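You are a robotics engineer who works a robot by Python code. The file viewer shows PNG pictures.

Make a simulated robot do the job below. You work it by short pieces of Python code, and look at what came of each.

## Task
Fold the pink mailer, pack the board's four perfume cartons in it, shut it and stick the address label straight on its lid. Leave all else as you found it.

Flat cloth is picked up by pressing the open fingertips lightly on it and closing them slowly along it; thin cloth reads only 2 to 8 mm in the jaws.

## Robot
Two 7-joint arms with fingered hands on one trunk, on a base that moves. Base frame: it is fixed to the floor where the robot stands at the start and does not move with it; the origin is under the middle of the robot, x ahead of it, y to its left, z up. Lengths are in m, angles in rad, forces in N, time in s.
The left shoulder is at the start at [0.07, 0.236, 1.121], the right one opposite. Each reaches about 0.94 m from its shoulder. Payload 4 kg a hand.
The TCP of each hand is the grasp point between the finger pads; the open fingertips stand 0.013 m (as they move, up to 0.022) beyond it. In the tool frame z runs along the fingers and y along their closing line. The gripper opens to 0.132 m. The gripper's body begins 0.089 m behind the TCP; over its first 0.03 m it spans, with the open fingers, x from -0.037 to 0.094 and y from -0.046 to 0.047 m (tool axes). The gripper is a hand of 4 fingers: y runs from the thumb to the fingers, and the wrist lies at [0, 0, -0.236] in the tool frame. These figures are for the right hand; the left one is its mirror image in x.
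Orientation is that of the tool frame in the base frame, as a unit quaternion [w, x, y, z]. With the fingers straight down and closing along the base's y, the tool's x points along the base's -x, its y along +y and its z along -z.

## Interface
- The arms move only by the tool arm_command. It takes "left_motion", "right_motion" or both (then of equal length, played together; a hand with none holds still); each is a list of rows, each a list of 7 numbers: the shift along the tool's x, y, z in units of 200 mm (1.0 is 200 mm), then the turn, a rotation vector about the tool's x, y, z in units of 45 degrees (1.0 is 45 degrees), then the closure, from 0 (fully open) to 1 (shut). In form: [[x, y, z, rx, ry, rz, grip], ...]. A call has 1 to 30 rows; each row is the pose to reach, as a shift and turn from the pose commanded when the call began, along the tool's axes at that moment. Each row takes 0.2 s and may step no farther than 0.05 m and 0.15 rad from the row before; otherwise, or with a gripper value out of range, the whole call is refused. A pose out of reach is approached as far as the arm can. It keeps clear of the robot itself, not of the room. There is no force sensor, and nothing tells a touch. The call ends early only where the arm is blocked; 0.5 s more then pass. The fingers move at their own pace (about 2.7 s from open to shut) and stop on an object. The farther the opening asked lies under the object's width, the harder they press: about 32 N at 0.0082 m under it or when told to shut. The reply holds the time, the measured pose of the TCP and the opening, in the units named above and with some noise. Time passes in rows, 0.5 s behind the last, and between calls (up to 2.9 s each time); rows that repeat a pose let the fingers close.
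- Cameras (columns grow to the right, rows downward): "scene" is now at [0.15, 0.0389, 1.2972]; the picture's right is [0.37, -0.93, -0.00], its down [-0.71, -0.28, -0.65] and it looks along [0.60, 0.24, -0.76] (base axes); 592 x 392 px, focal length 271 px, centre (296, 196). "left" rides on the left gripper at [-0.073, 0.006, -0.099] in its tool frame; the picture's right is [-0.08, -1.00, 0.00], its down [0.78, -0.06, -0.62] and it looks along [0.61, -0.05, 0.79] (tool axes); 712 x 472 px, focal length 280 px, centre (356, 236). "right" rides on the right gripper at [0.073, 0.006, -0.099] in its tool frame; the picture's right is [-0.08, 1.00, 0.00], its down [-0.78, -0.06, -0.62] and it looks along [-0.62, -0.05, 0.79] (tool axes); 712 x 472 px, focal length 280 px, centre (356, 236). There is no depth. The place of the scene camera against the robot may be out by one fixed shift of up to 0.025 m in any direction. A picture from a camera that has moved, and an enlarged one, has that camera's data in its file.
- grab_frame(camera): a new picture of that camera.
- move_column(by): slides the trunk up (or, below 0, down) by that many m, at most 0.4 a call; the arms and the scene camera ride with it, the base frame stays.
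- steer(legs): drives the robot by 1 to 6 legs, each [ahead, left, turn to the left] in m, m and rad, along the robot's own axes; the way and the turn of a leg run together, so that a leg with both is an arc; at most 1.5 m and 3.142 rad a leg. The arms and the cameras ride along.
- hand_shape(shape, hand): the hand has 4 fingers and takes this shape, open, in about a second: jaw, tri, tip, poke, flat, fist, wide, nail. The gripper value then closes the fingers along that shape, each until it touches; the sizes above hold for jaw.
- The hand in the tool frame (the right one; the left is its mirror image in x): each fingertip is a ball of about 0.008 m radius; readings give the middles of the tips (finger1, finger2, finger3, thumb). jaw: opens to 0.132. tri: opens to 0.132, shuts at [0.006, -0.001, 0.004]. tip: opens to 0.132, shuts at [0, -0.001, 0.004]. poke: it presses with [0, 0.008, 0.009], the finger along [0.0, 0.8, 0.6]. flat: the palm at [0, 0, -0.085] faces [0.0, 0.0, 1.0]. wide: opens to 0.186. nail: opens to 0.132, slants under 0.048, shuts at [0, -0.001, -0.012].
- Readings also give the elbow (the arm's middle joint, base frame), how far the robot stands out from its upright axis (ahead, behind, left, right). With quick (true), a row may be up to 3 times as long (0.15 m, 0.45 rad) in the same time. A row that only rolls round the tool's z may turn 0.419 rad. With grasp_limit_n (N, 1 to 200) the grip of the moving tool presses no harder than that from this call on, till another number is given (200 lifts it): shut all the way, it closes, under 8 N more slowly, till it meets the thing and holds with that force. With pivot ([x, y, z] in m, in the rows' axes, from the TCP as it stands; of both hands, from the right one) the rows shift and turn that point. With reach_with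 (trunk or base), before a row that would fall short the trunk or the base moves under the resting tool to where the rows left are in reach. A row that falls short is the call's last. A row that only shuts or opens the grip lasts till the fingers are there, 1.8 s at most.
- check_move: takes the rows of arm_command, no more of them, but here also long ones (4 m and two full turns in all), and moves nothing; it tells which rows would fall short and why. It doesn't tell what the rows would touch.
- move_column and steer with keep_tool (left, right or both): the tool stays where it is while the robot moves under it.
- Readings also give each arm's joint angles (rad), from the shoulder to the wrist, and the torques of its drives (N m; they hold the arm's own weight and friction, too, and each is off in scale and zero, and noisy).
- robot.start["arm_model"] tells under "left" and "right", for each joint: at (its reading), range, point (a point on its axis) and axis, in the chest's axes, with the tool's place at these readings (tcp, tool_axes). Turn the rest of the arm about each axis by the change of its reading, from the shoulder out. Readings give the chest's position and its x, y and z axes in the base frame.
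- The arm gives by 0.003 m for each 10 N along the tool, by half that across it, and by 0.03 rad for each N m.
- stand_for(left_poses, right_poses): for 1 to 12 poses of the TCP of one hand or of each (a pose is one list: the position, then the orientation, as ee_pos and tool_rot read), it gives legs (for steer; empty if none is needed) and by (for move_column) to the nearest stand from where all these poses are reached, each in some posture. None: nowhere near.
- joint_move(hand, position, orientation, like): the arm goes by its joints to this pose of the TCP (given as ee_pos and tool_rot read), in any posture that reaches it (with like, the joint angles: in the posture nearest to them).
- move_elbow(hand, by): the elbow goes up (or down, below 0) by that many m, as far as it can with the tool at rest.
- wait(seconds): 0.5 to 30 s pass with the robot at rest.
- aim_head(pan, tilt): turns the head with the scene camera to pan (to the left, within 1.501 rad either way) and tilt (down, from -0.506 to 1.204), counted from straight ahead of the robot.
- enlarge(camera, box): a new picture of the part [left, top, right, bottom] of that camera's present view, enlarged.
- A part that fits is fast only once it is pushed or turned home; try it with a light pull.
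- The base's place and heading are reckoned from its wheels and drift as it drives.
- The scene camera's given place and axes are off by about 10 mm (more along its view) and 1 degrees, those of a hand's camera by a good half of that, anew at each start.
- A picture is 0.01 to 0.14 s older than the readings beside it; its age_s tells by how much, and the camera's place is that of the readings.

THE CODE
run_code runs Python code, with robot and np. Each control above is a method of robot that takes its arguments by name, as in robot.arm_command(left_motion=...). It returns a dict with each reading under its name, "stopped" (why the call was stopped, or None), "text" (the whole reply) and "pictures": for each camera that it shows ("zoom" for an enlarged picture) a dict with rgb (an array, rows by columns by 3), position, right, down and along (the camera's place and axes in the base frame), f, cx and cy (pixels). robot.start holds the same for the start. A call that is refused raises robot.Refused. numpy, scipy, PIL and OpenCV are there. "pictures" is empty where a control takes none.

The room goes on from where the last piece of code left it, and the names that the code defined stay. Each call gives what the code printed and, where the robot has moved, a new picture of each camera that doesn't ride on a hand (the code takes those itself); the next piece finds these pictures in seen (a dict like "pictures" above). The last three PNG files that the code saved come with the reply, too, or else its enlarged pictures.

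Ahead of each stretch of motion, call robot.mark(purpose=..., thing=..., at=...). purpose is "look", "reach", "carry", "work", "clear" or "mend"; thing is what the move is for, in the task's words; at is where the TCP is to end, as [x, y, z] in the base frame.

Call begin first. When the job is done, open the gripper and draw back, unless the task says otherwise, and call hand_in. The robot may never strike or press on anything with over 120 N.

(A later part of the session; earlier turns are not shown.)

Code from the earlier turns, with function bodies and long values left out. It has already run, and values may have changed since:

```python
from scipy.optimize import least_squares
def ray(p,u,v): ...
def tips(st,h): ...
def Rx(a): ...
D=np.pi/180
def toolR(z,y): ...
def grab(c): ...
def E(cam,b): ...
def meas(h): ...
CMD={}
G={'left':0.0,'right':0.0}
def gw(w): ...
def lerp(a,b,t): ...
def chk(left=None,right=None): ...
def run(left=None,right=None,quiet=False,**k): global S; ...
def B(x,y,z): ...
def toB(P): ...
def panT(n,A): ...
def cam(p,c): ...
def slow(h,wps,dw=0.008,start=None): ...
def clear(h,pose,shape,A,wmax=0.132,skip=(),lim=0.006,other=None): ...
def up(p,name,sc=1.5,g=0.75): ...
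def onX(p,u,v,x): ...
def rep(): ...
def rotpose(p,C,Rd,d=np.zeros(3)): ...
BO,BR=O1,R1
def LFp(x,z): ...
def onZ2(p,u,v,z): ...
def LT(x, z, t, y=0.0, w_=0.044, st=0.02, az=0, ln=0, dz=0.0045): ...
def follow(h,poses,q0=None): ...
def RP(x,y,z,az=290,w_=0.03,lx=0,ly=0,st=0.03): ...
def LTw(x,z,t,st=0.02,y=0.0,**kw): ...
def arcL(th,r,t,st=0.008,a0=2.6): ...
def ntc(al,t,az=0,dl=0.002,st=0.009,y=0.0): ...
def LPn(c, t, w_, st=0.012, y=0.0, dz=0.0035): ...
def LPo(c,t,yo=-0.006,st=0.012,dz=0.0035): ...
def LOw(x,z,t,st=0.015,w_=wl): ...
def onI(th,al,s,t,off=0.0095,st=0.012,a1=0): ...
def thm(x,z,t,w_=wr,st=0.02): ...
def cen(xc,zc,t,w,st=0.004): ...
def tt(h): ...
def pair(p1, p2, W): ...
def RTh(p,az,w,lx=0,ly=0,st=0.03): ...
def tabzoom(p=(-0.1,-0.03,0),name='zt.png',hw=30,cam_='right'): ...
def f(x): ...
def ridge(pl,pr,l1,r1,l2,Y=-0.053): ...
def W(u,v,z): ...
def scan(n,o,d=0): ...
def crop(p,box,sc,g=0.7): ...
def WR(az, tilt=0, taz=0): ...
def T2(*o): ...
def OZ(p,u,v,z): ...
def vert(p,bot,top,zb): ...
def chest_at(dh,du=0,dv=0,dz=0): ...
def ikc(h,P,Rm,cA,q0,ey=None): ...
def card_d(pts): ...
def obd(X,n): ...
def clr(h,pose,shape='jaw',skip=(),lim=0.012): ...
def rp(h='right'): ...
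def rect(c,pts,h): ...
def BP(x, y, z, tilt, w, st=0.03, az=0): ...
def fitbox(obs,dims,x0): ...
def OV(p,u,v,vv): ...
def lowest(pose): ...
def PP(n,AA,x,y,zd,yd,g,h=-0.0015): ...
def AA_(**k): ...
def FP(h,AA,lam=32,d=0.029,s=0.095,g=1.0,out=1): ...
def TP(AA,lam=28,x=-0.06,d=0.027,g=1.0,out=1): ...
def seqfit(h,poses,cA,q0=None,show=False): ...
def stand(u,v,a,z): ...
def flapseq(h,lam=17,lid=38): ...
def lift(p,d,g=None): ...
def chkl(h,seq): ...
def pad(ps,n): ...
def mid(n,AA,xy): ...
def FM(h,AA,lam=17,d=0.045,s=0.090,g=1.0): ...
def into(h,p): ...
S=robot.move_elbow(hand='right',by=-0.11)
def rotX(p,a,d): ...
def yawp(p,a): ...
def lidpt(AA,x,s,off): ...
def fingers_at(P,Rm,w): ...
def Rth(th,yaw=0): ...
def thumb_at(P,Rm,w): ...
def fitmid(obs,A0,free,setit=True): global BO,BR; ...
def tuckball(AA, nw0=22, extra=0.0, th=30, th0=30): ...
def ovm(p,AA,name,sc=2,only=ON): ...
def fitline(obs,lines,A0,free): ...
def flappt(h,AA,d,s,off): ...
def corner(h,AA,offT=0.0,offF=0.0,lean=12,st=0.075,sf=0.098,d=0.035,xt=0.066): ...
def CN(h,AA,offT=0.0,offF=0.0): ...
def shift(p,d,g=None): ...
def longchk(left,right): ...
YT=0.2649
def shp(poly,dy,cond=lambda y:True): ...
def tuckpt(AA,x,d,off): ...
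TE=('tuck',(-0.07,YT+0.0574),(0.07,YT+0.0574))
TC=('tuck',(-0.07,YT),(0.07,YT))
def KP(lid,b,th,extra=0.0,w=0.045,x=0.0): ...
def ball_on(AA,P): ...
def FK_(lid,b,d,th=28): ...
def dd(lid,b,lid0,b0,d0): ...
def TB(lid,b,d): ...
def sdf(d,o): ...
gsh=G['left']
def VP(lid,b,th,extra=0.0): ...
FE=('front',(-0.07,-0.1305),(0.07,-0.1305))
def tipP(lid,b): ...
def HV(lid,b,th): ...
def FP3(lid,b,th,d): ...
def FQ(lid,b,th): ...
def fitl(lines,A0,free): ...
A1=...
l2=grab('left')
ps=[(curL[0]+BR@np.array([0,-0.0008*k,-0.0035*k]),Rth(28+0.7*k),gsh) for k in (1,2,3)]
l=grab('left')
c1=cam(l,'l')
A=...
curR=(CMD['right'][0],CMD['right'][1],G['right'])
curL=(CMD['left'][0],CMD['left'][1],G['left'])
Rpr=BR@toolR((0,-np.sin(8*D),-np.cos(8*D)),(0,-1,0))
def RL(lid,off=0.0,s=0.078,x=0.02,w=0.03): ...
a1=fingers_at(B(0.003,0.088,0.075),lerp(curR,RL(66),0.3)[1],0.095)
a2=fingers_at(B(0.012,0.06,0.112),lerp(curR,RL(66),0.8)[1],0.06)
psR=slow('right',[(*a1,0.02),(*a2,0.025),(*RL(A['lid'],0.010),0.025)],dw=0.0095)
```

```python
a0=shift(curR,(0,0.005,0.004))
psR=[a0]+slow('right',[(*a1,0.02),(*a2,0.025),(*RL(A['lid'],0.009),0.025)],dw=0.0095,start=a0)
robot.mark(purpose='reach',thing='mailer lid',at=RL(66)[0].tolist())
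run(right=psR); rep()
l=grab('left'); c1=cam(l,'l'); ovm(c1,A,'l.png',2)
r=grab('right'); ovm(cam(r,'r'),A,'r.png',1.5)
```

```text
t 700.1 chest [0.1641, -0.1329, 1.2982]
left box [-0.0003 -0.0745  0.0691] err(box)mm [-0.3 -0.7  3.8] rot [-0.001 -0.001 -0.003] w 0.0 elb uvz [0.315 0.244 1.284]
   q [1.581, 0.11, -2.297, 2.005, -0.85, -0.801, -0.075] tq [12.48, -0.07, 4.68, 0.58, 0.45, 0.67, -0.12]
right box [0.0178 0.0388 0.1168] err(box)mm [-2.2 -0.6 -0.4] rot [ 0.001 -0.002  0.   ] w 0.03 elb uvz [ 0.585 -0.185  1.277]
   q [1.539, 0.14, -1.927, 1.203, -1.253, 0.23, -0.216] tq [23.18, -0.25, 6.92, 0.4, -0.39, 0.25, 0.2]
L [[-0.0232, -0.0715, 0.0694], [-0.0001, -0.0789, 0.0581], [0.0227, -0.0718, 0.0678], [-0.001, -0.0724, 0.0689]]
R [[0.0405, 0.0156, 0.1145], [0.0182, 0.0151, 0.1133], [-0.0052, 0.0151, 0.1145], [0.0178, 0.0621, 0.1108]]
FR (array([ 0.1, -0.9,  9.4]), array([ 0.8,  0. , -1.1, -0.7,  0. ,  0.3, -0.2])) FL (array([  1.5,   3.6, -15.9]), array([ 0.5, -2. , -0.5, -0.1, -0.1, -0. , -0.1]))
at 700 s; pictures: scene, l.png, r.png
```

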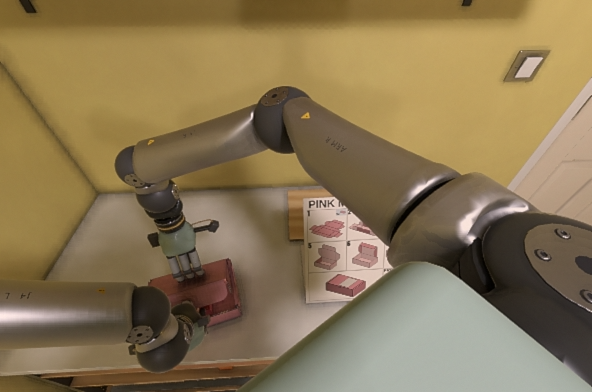

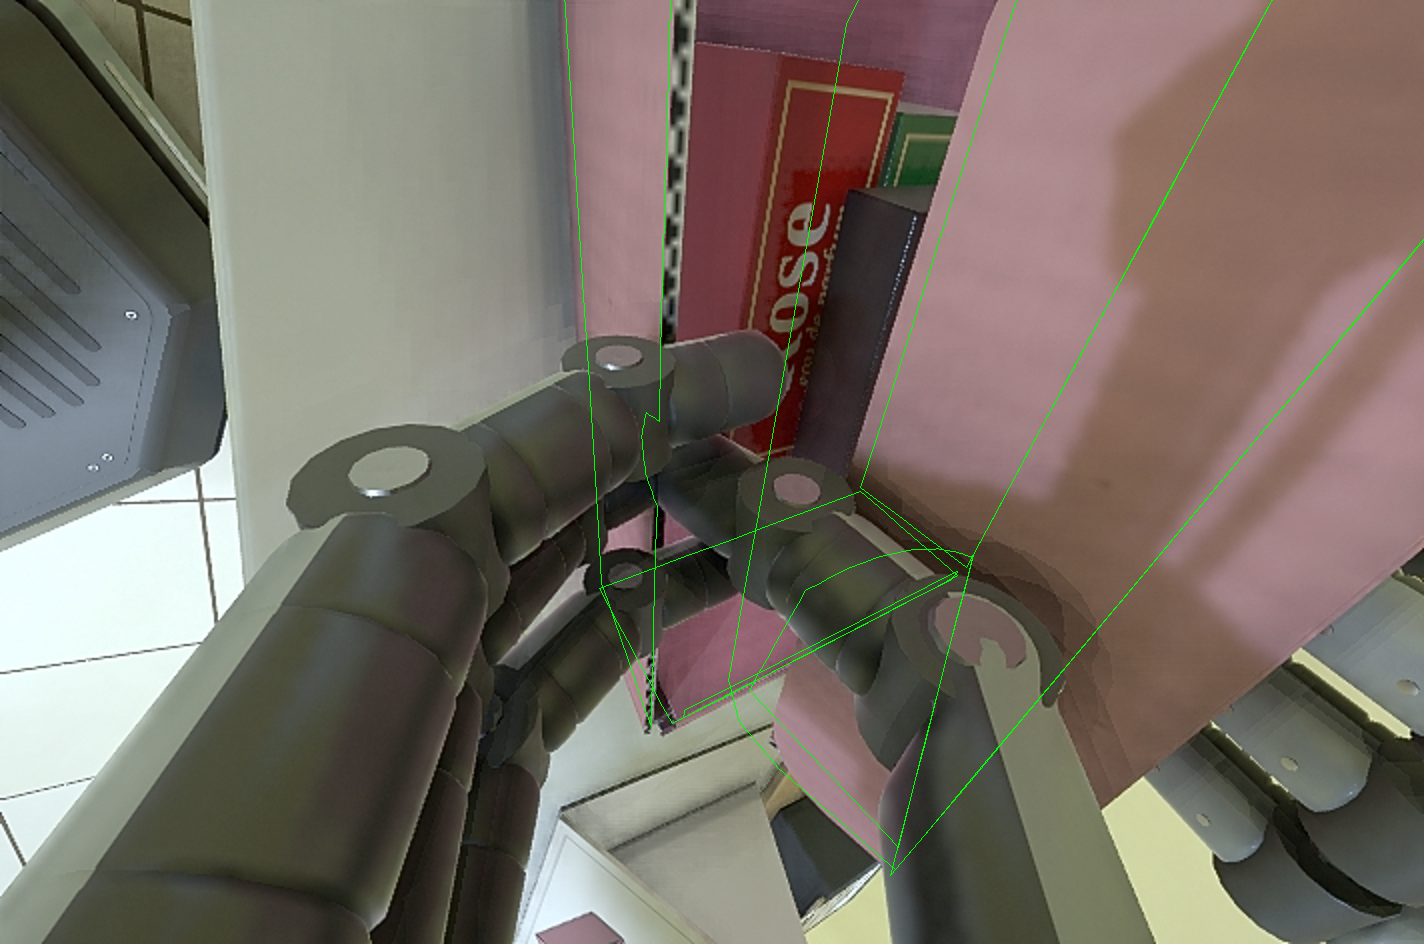

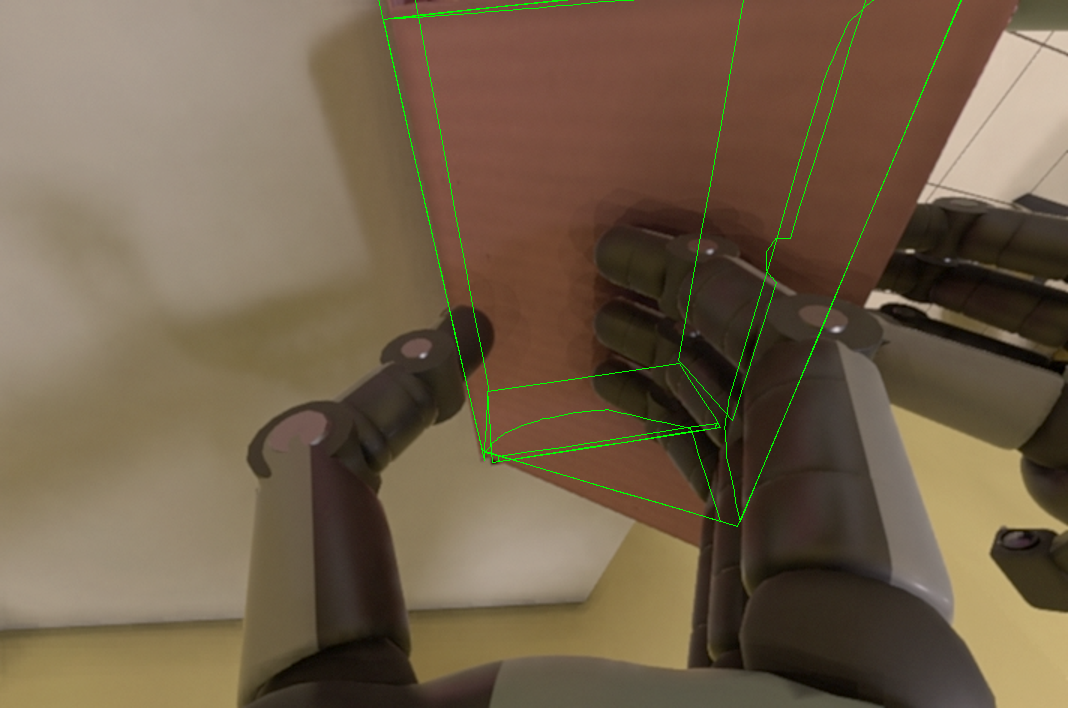

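```python
for nm,(u_,v_),X in (('th j1',(797,490),-0.0125),('th knuckle',(985,630),-0.0135),('f1 j1',(618,356),-0.0335),('f1 knuckle',(388,470),-0.0345)):
    P=onX(c1,u_/2,v_/2,X); print(nm,P,(meas('left')[1].T@(B(*P)-meas('left')[0])).round(4))
A=fitl([(TE,c1,985,25,-0.001),(TE,c1,850,455,-0.001),(TE,c1,775,715,-0.001),(TC,c1,1420,545,0.0015),(TC,c1,1105,805,0.0015)],AA_(lid=58),('lid','tuck'))
print('tip',toB(mid('tuck',A,(0,YT+0.0574))),'crease',toB(mid('tuck',A,(0,YT))))
Rp,tp=panT('lid',A); print('right tips off lid',[(-((toB(t_)+[0,0,0.0015]-tp)@Rp)[2]).round(4) for t_ in tips(S,'right')])
```

```text
th j1 [-0.0125 -0.0664  0.0886] [-0.0122 -0.0168 -0.0129]
th knuckle [-0.0135 -0.0621  0.1217] [-0.0132 -0.0371 -0.0393]
f1 j1 [-0.0335 -0.0903  0.0733] [-0.0331  0.0116 -0.0116]
f1 knuckle [-0.0345 -0.1201  0.0885] [-0.034   0.0298 -0.0397]
{'lid': 58.0, 'tuck': 107.4} [ 0.6 -0.4 -0.1 -0.3  0.3 -0.   0.1]
tip [-0.     -0.0521  0.0871] crease [ 0.     -0.0328  0.1412]
right tips off lid [np.float64(0.0078), np.float64(0.0066), np.float64(0.0076), np.float64(0.0329)]
at 700 s; pictures: none, as the robot has not moved
```

```python
curL=(CMD['left'][0],CMD['left'][1],G['left']); pv=B(0,-0.077,0.058)
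seq=[(59,0),(62,0),(65,2),(68,5),(71,8),(74,10),(78,11)]
psR=[RL(l_) for l_,a_ in seq]; psL=[rotpose(curL,pv,BR@Rx(a_*D)@BR.T) for l_,a_ in seq]
print(np.round(BR.T@psL[-1][1][:,2],2))
t=chk(left=psL,right=psR)
if 'every row' in t:
    robot.mark(purpose='work',thing='mailer lid (press it shut)',at=psR[-1][0].tolist())
    run(left=psL,right=psR); rep()
    l=grab('left'); c1=cam(l,'l'); ovm(c1,AA_(lid=78,tuck=94),'l.png',2)
    r=grab('right'); ovm(cam(r,'r'),AA_(lid=78,tuck=94),'r.png',1.5)
    z=E('scene',[130,230,270,350]); up(z,'z.png',1.5)
```

```text
[-0.    0.66 -0.75]
every row is in reach
left fingertips at the last pose, as now bent (base frame): [[0.4, 0.257, 0.826], [0.407, 0.233, 0.806], [0.43, 0.222, 0.825], [0.408, 0.234, 0.817]]
right fingertips at the last pose, as now bent (base frame): [[0.498, 0.252, 0.845], [0.483, 0.27, 0.845], [0.469, 0.288, 0.846], [0.52, 0.3, 0.841]]
t 702.2 chest [0.1621, -0.1366, 1.2968]
left box [ 0.     -0.078   0.0693] err(box)mm [ 0.  -2.8  3.5] rot [-0.002 -0.001 -0.001] w 0.0 elb uvz [0.302 0.257 1.233]
   q [1.452, 0.171, -2.274, 2.042, -0.845, -1.129, -0.145] tq [13.42, 0.68, 4.47, 0.37, 0.31, 0.7, -0.09]
right box [0.0192 0.0305 0.103 ] err(box)mm [-0.8  4.6  9. ] rot [-0.002  0.004 -0.   ] w 0.0306 elb uvz [ 0.585 -0.188  1.266]
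   q [1.515, 0.15, -1.925, 1.222, -1.234, 0.209, -0.206] tq [10.37, -3.18, 2.67, 3.0, -0.12, 0.6, 0.25]
L [[-0.0229, -0.0716, 0.073], [0.0001, -0.0802, 0.0561], [0.0236, -0.0724, 0.0716], [0.0004, -0.0811, 0.0681]]
R [[0.042, 0.0111, 0.1027], [0.019, 0.0102, 0.1021], [-0.0032, 0.0099, 0.102], [0.0195, 0.0559, 0.0959]]
FR (array([ -1.9,  -2.6, -13. ]), array([ 0.3, -1.6, -0.4,  0.1, -0.2, -0.2, -0. ])) FL (array([  0.9,   3.9, -12.7]), array([ 0.2, -1.7, -1.2,  0.1,  0.1, -0.2, -0. ]))
at 704 s; pictures: scene, l.png, r.png, z.png
```

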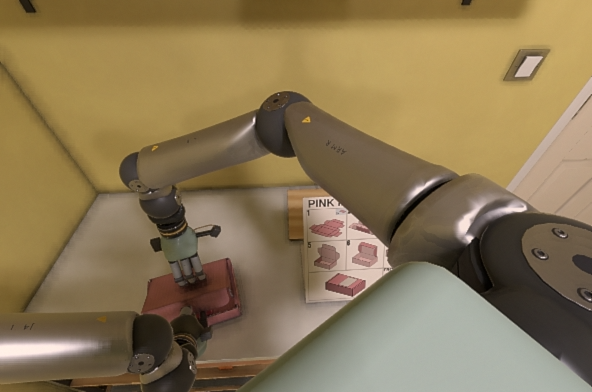

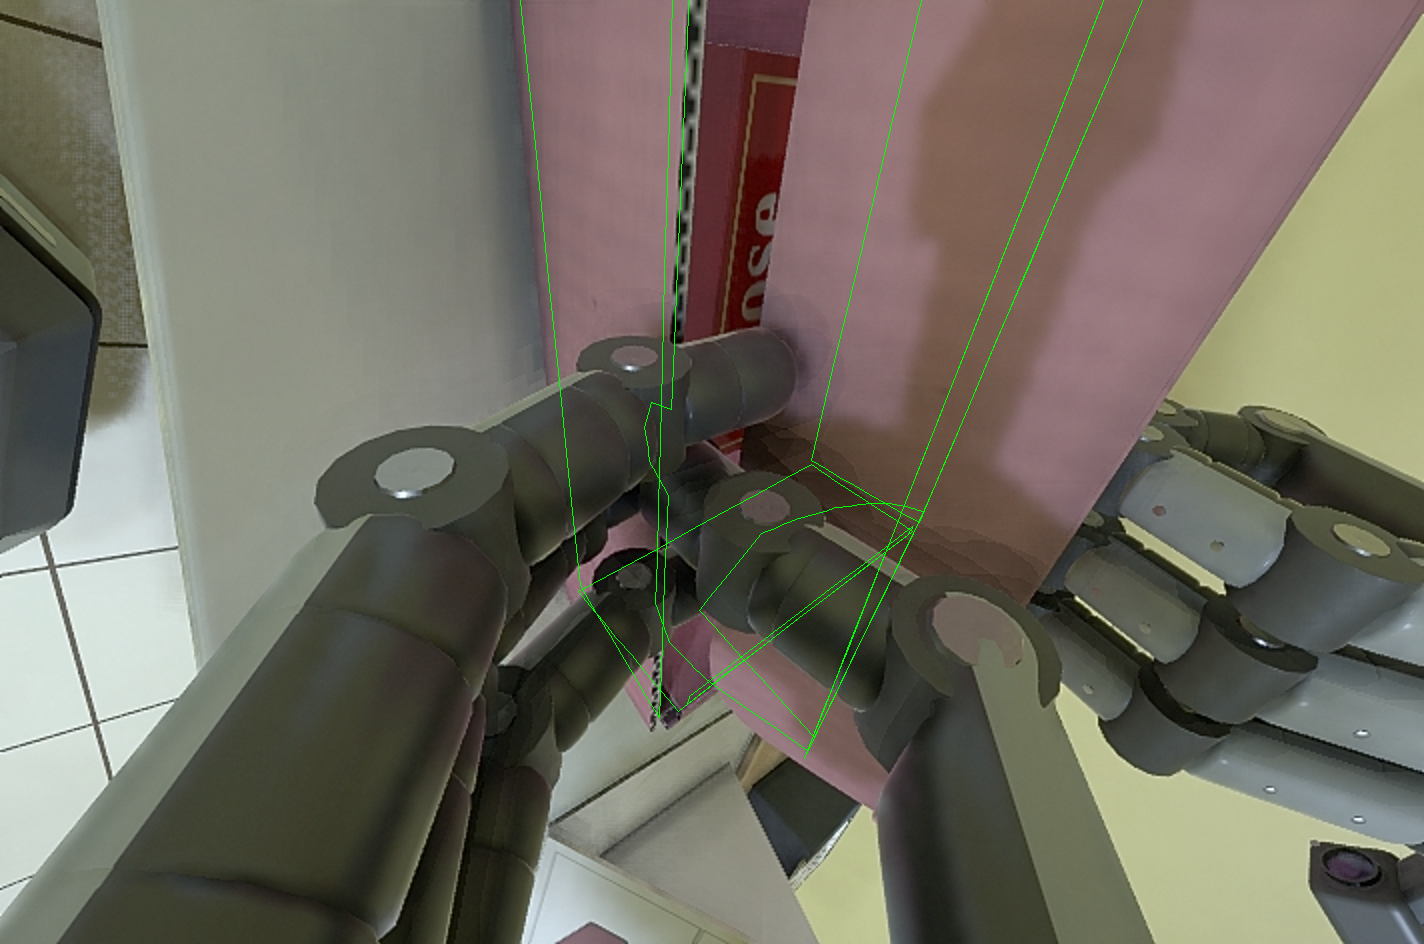

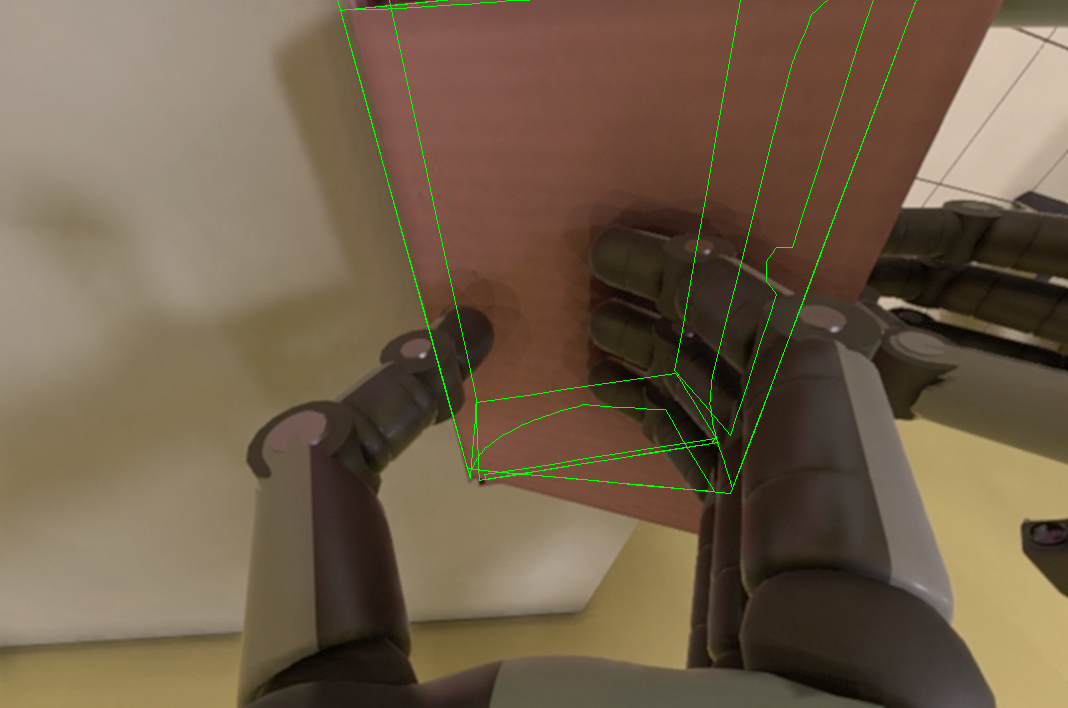

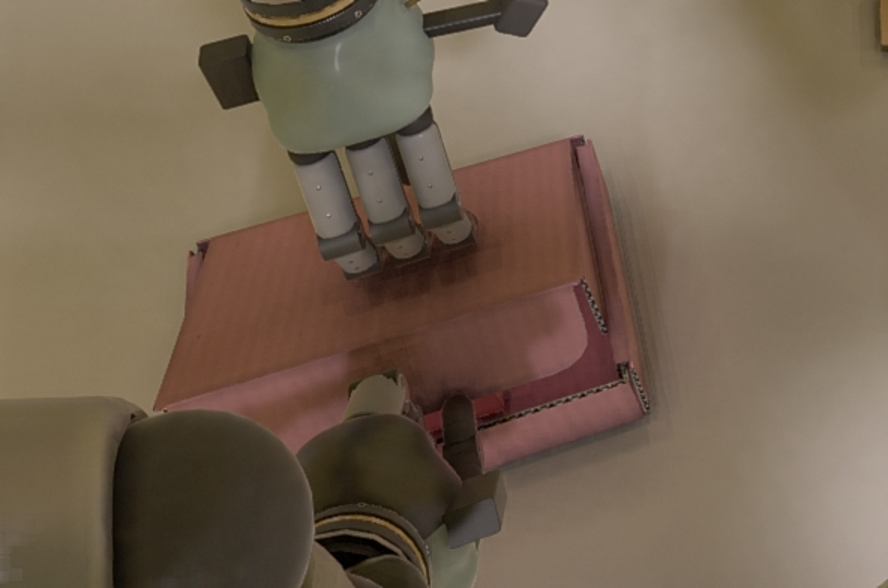

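```python
l=grab('left'); c1=cam(l,'l'); up(l,'l.png',2,0.6)
z1=E('scene',[205,255,255,325]); up(z1,'z.png',2,0.6)
z2=E('scene',[130,265,190,325]); up(z2,'z2.png',2,0.6)
```

```text
at 707 s; pictures: l.png, z.png, z2.png
```

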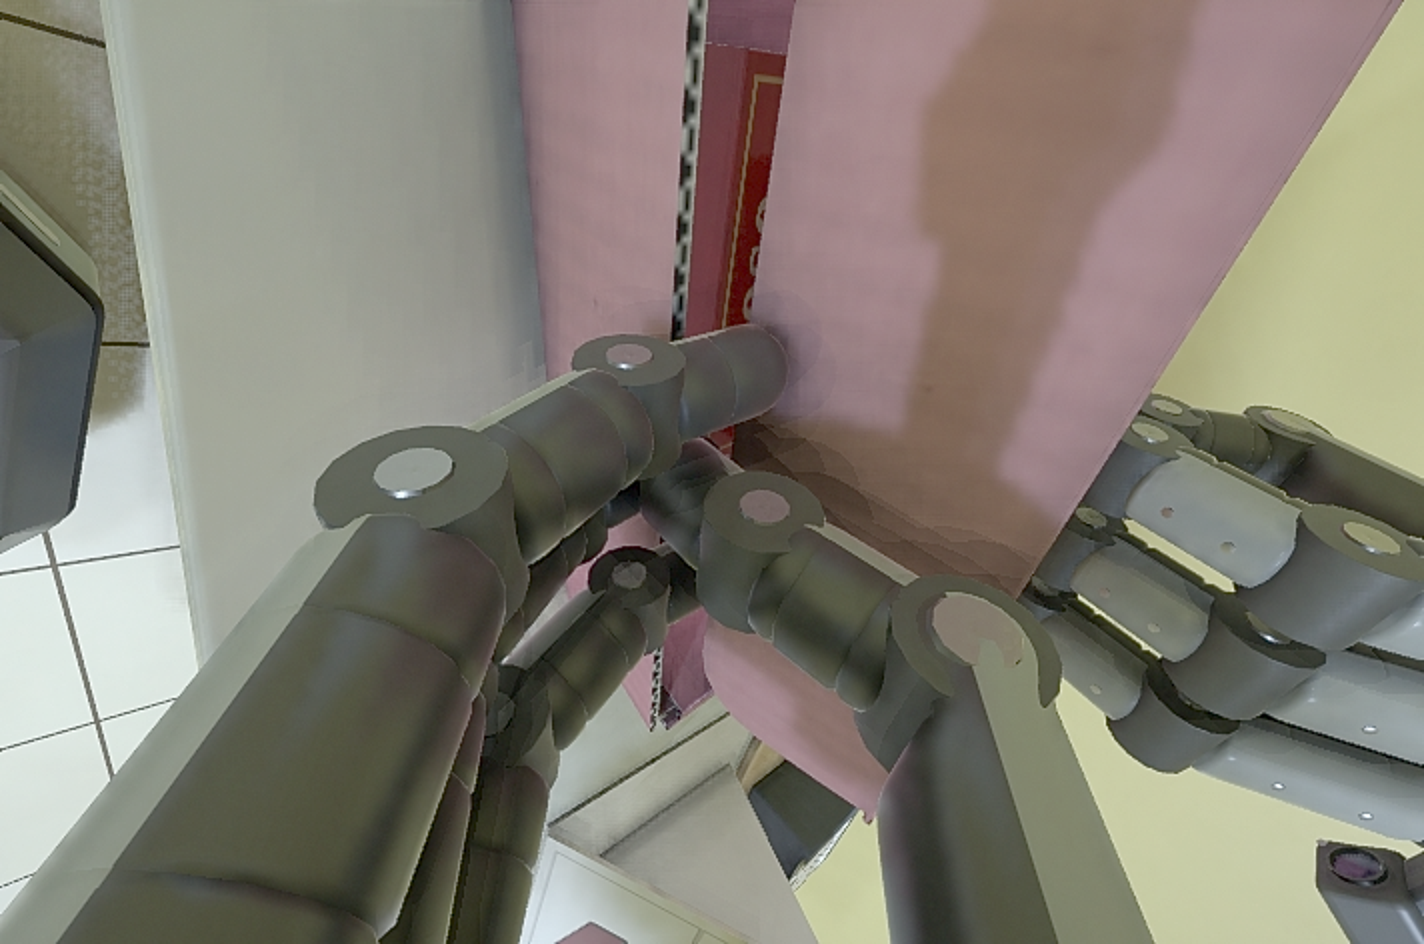

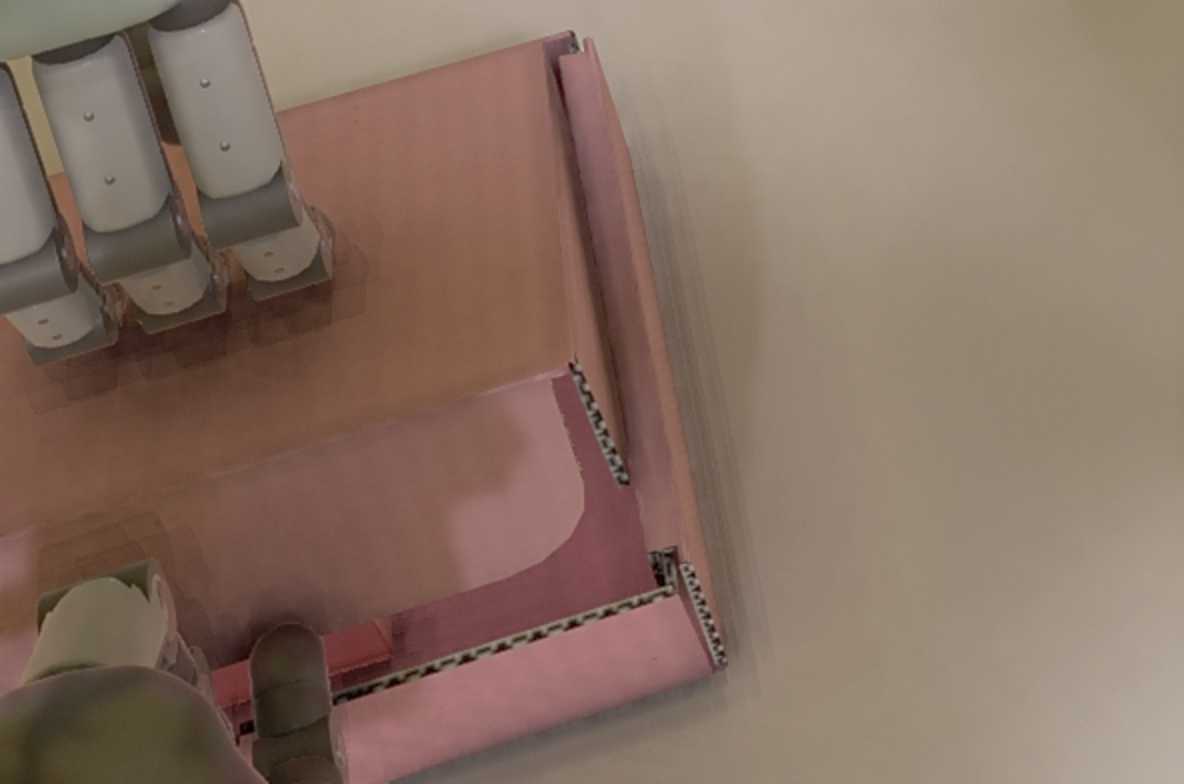

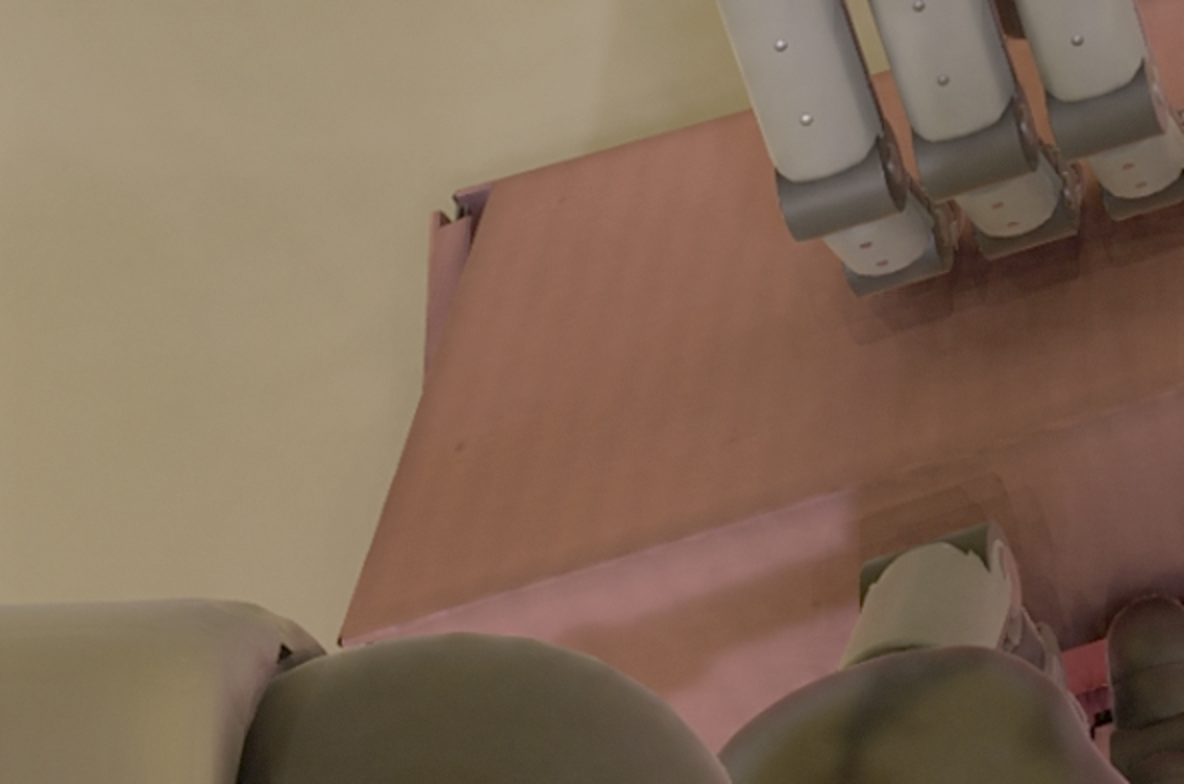

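```python
A=fitl([(TE,c1,795,5,-0.001),(TE,c1,757,320,-0.001),(TE,c1,705,660,-0.001),(TC,c1,1400,5,0.0015),(TC,c1,1030,590,0.0015),(FE,c1,696,5,0),(FE,c1,679,320,0),(FE,c1,655,700,0)],AA_(lid=69,tuck=98),('lid','tuck','front'))
print('tip',toB(mid('tuck',A,(0,YT+0.0574))),'crease',toB(mid('tuck',A,(0,YT))),'wall',toB(mid('front',A,(0.05,-0.1305))),'flap corner',toB(mid('fR',AA_(fR=88),(0.1502,0.2382))))
print([np.round(ball_on(A,t_),4) for t_ in tips(S,'left')])
l=grab('left'); ovm(cam(l,'l'),A,'l.png',2)
```

```text
{'lid': 68.4, 'tuck': 99.2, 'front': 82.3} [ 0.1  0.8 -0.8 -0.7  0.6  0.8  0.6 -1.4 -0.   0.  -0. ]
tip [ 0.     -0.0628  0.0658] crease [ 0.     -0.0456  0.1205] wall [ 0.05   -0.077   0.0597] flap corner [ 0.0983 -0.0458  0.0605]
[array([0.0532, 0.0105]), array([0.0718, 0.0137]), array([0.0547, 0.0109]), array([0.0607, 0.0181])]
at 709 s; pictures: l.png
```

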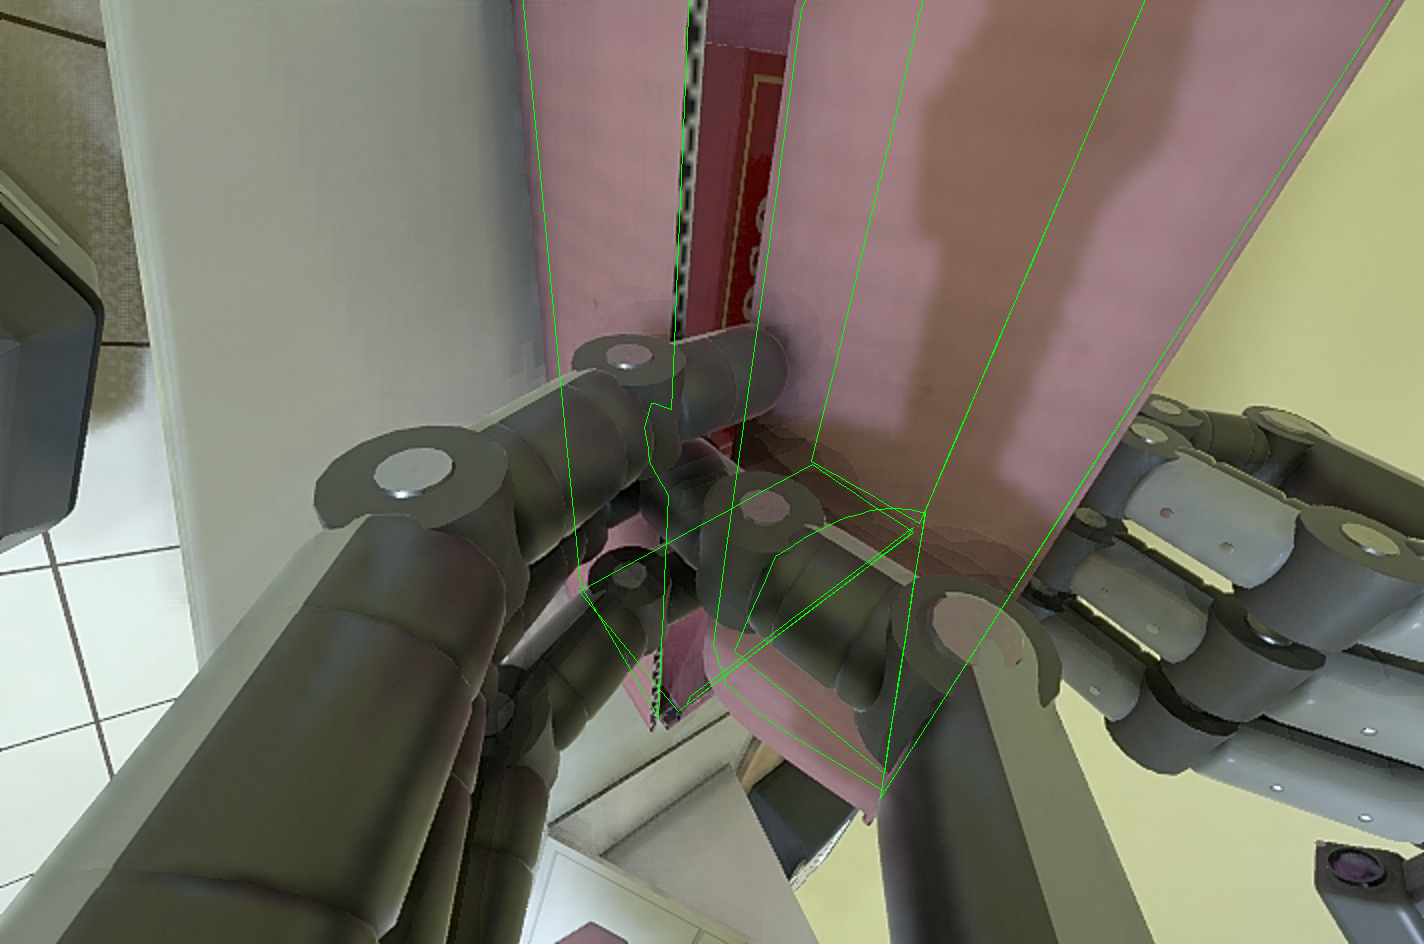

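```python
curL=(CMD['left'][0],CMD['left'][1],G['left'])
psL=[shift(curL,(0,-0.002,0.0015)),shift(curL,(0,-0.0045,0.002)),shift(curL,(0,-0.0045,0.002))]
psR=[RL(78),RL(79.5),RL(81)]
run(left=psL,right=psR); rep()
l=grab('left'); c1=cam(l,'l'); ovm(c1,AA_(lid=76,tuck=94),'l.png',2)
z1=E('scene',[205,255,255,325]); up(z1,'z.png',1.5,0.6)
```

```text
t 711.8 chest [0.1645, -0.1341, 1.296]
left box [-0.0007 -0.0802  0.0698] err(box)mm [-0.7 -0.5  2. ] rot [ 0.    -0.001  0.001] w 0.0 elb uvz [0.298 0.259 1.236]
   q [1.44, 0.175, -2.262, 2.047, -0.869, -1.143, -0.131] tq [11.56, -1.04, 4.88, 3.14, 0.35, 0.78, -0.1]
right box [0.018  0.0314 0.104 ] err(box)mm [-2.   7.1 13.8] rot [-0.004  0.003 -0.004] w 0.0304 elb uvz [ 0.586 -0.185  1.268]
   q [1.515, 0.148, -1.923, 1.218, -1.237, 0.209, -0.202] tq [6.24, -4.94, 1.4, 3.79, 0.33, 1.24, 0.17]
L [[-0.024, -0.0749, 0.0688], [-0.0007, -0.082, 0.0579], [0.0224, -0.0746, 0.0693], [-0.0003, -0.0833, 0.0686]]
R [[0.041, 0.0078, 0.1023], [0.0176, 0.0078, 0.1023], [-0.0042, 0.0085, 0.1022], [0.0184, 0.0568, 0.0969]]
FR (array([ -3.7,  -4.3, -20.2]), array([ 0.4, -2. , -0.6, -0.2, -0.2, -0.1, -0. ])) FL (array([ 1.7, -1.8, -6.7]), array([-1. , -2.4, -1.4,  0.1, -0. , -0.5, -0.1]))
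at 713 s; pictures: scene, l.png, z.png
```

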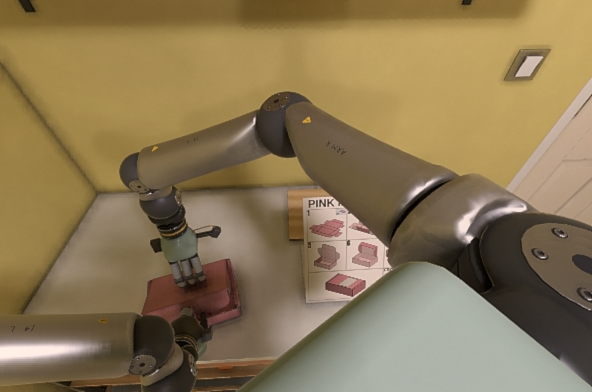

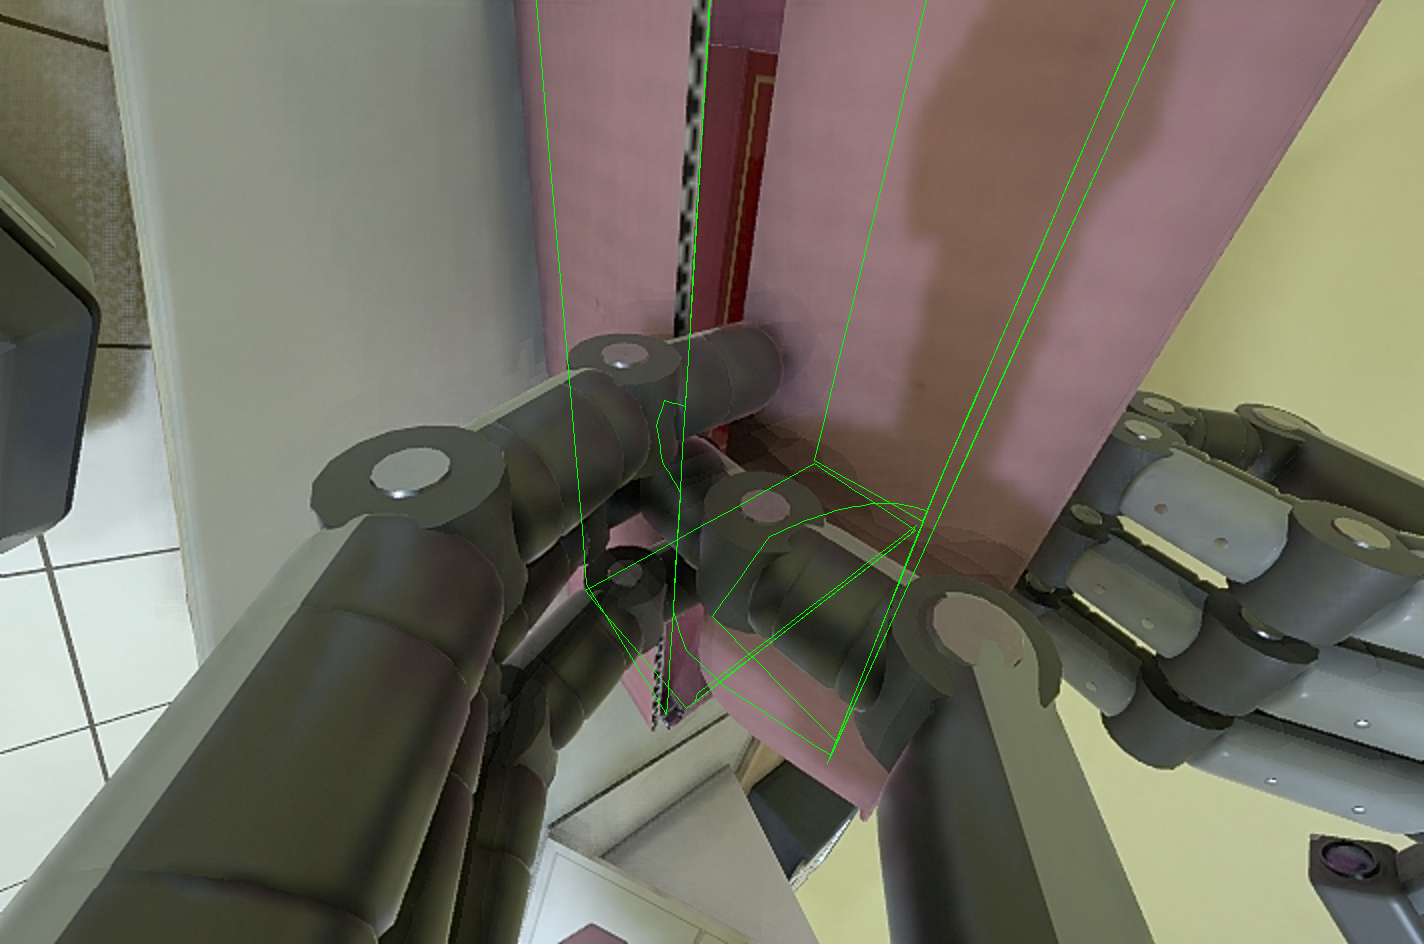

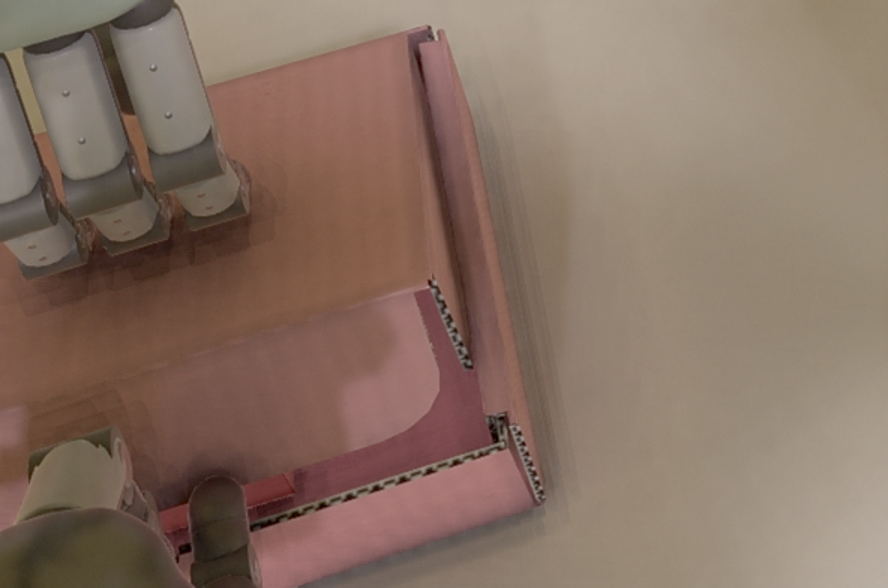

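```python
BO=B(0,-0.0025,0)
curL=(CMD['left'][0],CMD['left'][1],G['left'])
g10=gw(0.011)
psL=[curL,shift(curL,(0,0.0005,0.002),g10),shift(curL,(0,0.001,0.006),g10),shift(curL,(0,0.001,0.011),g10),shift(curL,(0,0.001,0.011),g10)]
psR=[RL(76),RL(73),RL(73),RL(73),RL(73)]
robot.mark(purpose='mend',thing='mailer lid tuck flap (caught on the fingertips)',at=psL[-1][0].tolist())
run(left=psL,right=psR); rep(); print(tt('left'))
l=grab('left'); c1=cam(l,'l'); ovm(c1,AA_(lid=72,tuck=98),'l.png',2)
z1=E('scene',[205,255,255,325]); up(z1,'z.png',1.5,0.6)
```

```text
t 714.3 chest [0.1638, -0.1331, 1.2963]
left box [-0.0011 -0.0793  0.0778] err(box)mm [-1.1 -3.  -1. ] rot [-0.005  0.002 -0.001] w 0.0156 elb uvz [0.296 0.263 1.233]
   q [1.438, 0.19, -2.227, 2.072, -0.935, -1.14, -0.103] tq [18.03, 0.32, 8.2, 0.55, 0.05, -1.44, -0.02]
right box [0.0172 0.0301 0.1025] err(box)mm [-2.8  1.1  2.4] rot [-0.001  0.002  0.   ] w 0.0304 elb uvz [ 0.585 -0.191  1.265]
   q [1.515, 0.154, -1.92, 1.241, -1.236, 0.195, -0.19] tq [19.99, -0.36, 6.18, 1.5, -0.51, 0.45, 0.2]
L [[-0.0238, -0.0902, 0.0599], [-0.0014, -0.0855, 0.0651], [0.022, -0.0905, 0.0609], [-0.002, -0.0652, 0.0853]]
R [[0.0403, 0.007, 0.0998], [0.0174, 0.0063, 0.1015], [-0.0063, 0.0046, 0.1], [0.0175, 0.0554, 0.0955]]
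FR (array([ 0.2, -2. ,  4.9]), array([ 0.6,  0.3, -0.7, -0.3,  0. ,  0.2, -0.2])) FL (array([0.1, 4.5, 1.4]), array([-0.6, -2.2, -1.1,  0.1, -0.2, -0.3,  0.1]))
[[-0.0227  0.02    0.0064]
 [-0.0003  0.013   0.0056]
 [ 0.0231  0.0195  0.0054]
 [-0.001  -0.0156  0.0035]]
at 714 s; pictures: scene, l.png, z.png
```

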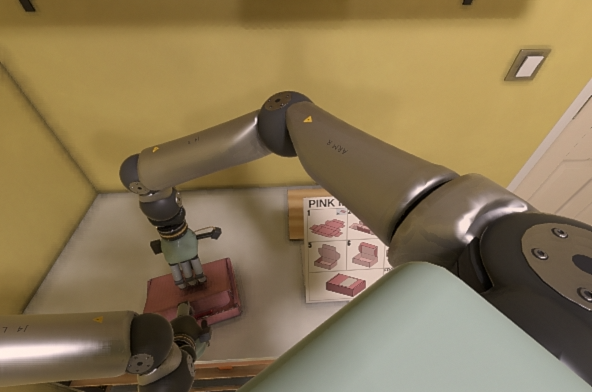

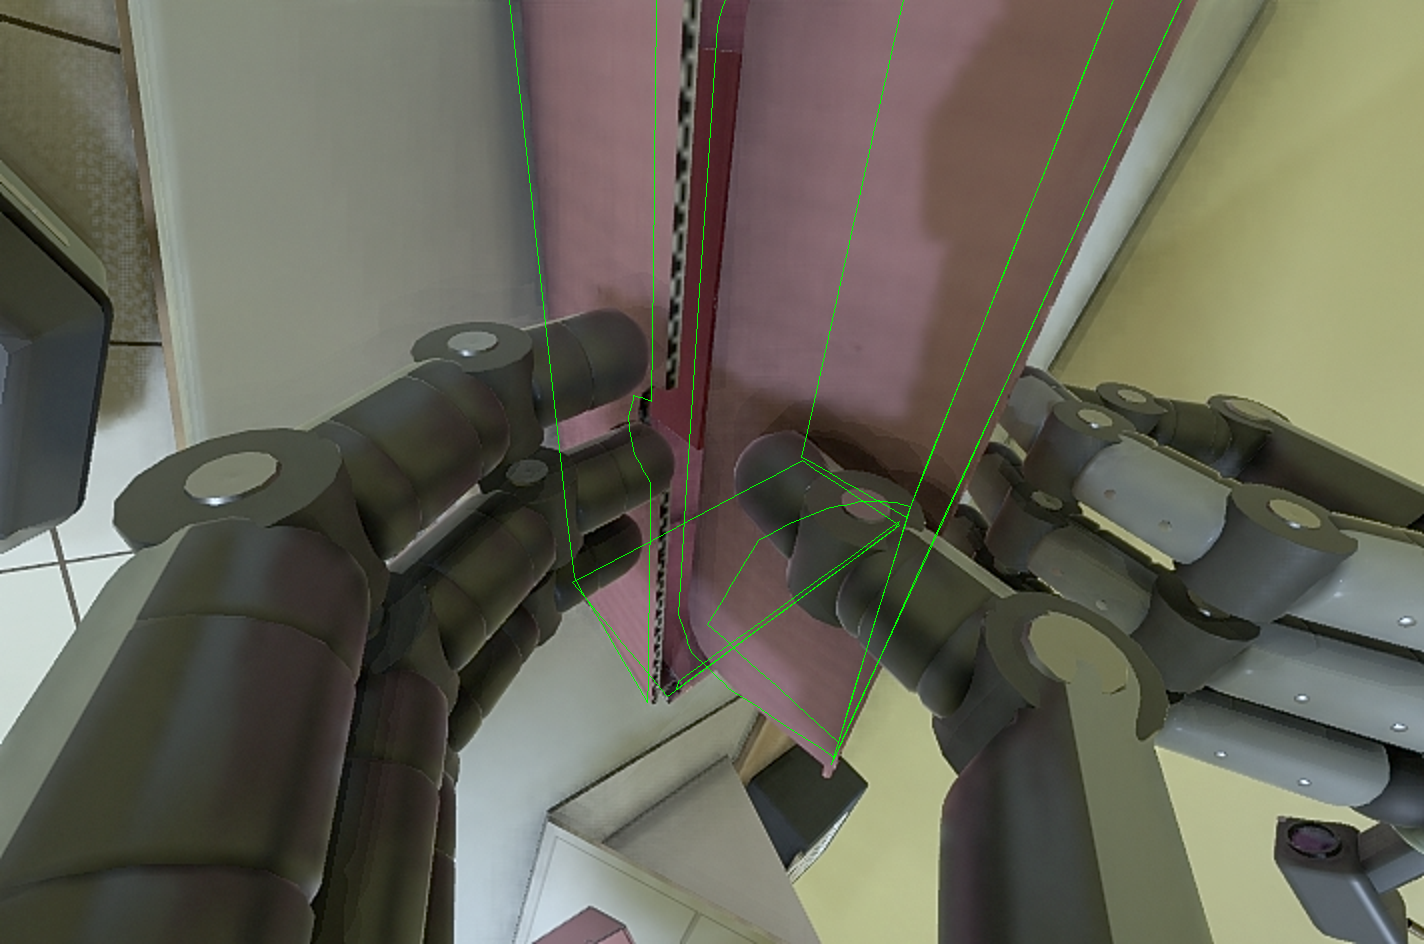

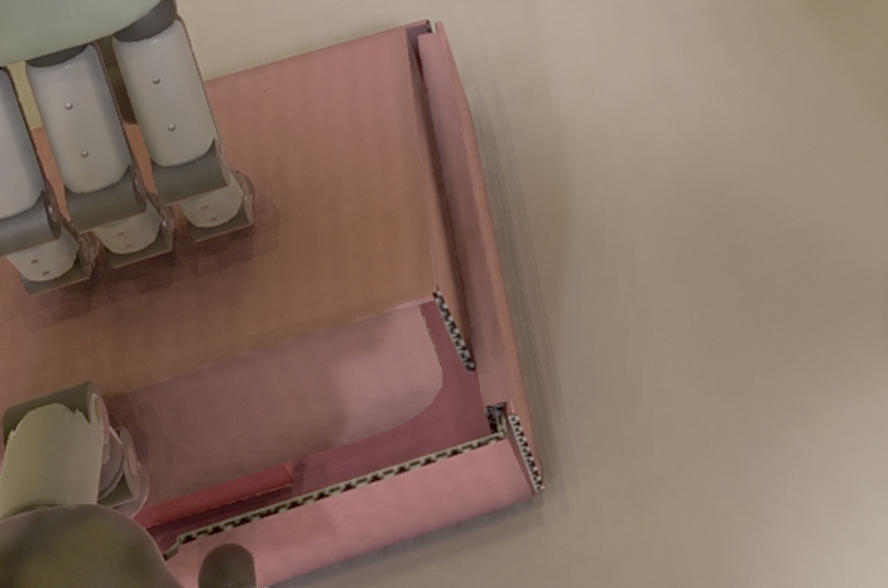

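```python
BO=B(0,0.0035,0)
curL=(CMD['left'][0],CMD['left'][1],G['left'])
psL=[shift(curL,(0,-0.002,0)),shift(curL,(0,-0.006,0.0005)),shift(curL,(0,-0.014,0.003)),shift(curL,(0,-0.028,0.008)),shift(curL,(0,-0.045,0.014)),shift(curL,(0,-0.055,0.018))]
psR=[shift(RL(l_),(0.0,-0.002,0)) for l_ in (75.5,78.5,81.5,84.5,87,89)]
robot.mark(purpose='work',thing='mailer lid (press it shut)',at=RL(95)[0].tolist())
run(left=psL,right=psR); rep()
l=grab('left'); c1=cam(l,'l'); ovm(c1,AA_(lid=87,tuck=88),'l.png',2)
z1=E('scene',[135,240,265,345]); up(z1,'z.png',2,0.6)
```

```text
t 716.3 chest [0.1634, -0.1326, 1.3001]
left box [-0.0006 -0.1348  0.0952] err(box)mm [-0.6 -0.  -1.6] rot [ 0.001 -0.004  0.003] w 0.0114 elb uvz [0.348 0.182 1.256]
   q [1.506, -0.099, -2.361, 2.19, -1.407, -1.133, 0.684] tq [14.58, -0.14, 5.92, 2.33, -0.63, -0.29, 0.01]
right box [0.0179 0.0205 0.0822] err(box)mm [-2.1  1.4  2.5] rot [ 0.005 -0.002  0.   ] w 0.0305 elb uvz [ 0.586 -0.187  1.259]
   q [1.478, 0.145, -1.937, 1.23, -1.208, 0.166, -0.19] tq [19.44, -0.69, 5.66, 1.22, 0.36, 0.55, 0.2]
L [[-0.023, -0.1421, 0.0823], [-0.0008, -0.1409, 0.0824], [0.0223, -0.142, 0.0827], [-0.0006, -0.1196, 0.1026]]
R [[0.0405, -0.0031, 0.0805], [0.0182, -0.0032, 0.0798], [-0.0055, -0.005, 0.0794], [0.0172, 0.0439, 0.0768]]
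FR (array([-1.8, -1. ,  1.7]), array([ 1. ,  0.5, -1.2, -0.5,  0.2,  0.4, -0.1])) FL (array([-0.9, -0.3,  0.7]), array([-1.7, -2.6, -1.7,  0. , -0.6, -0.4,  0.1]))
at 716 s; pictures: scene, l.png, z.png
```

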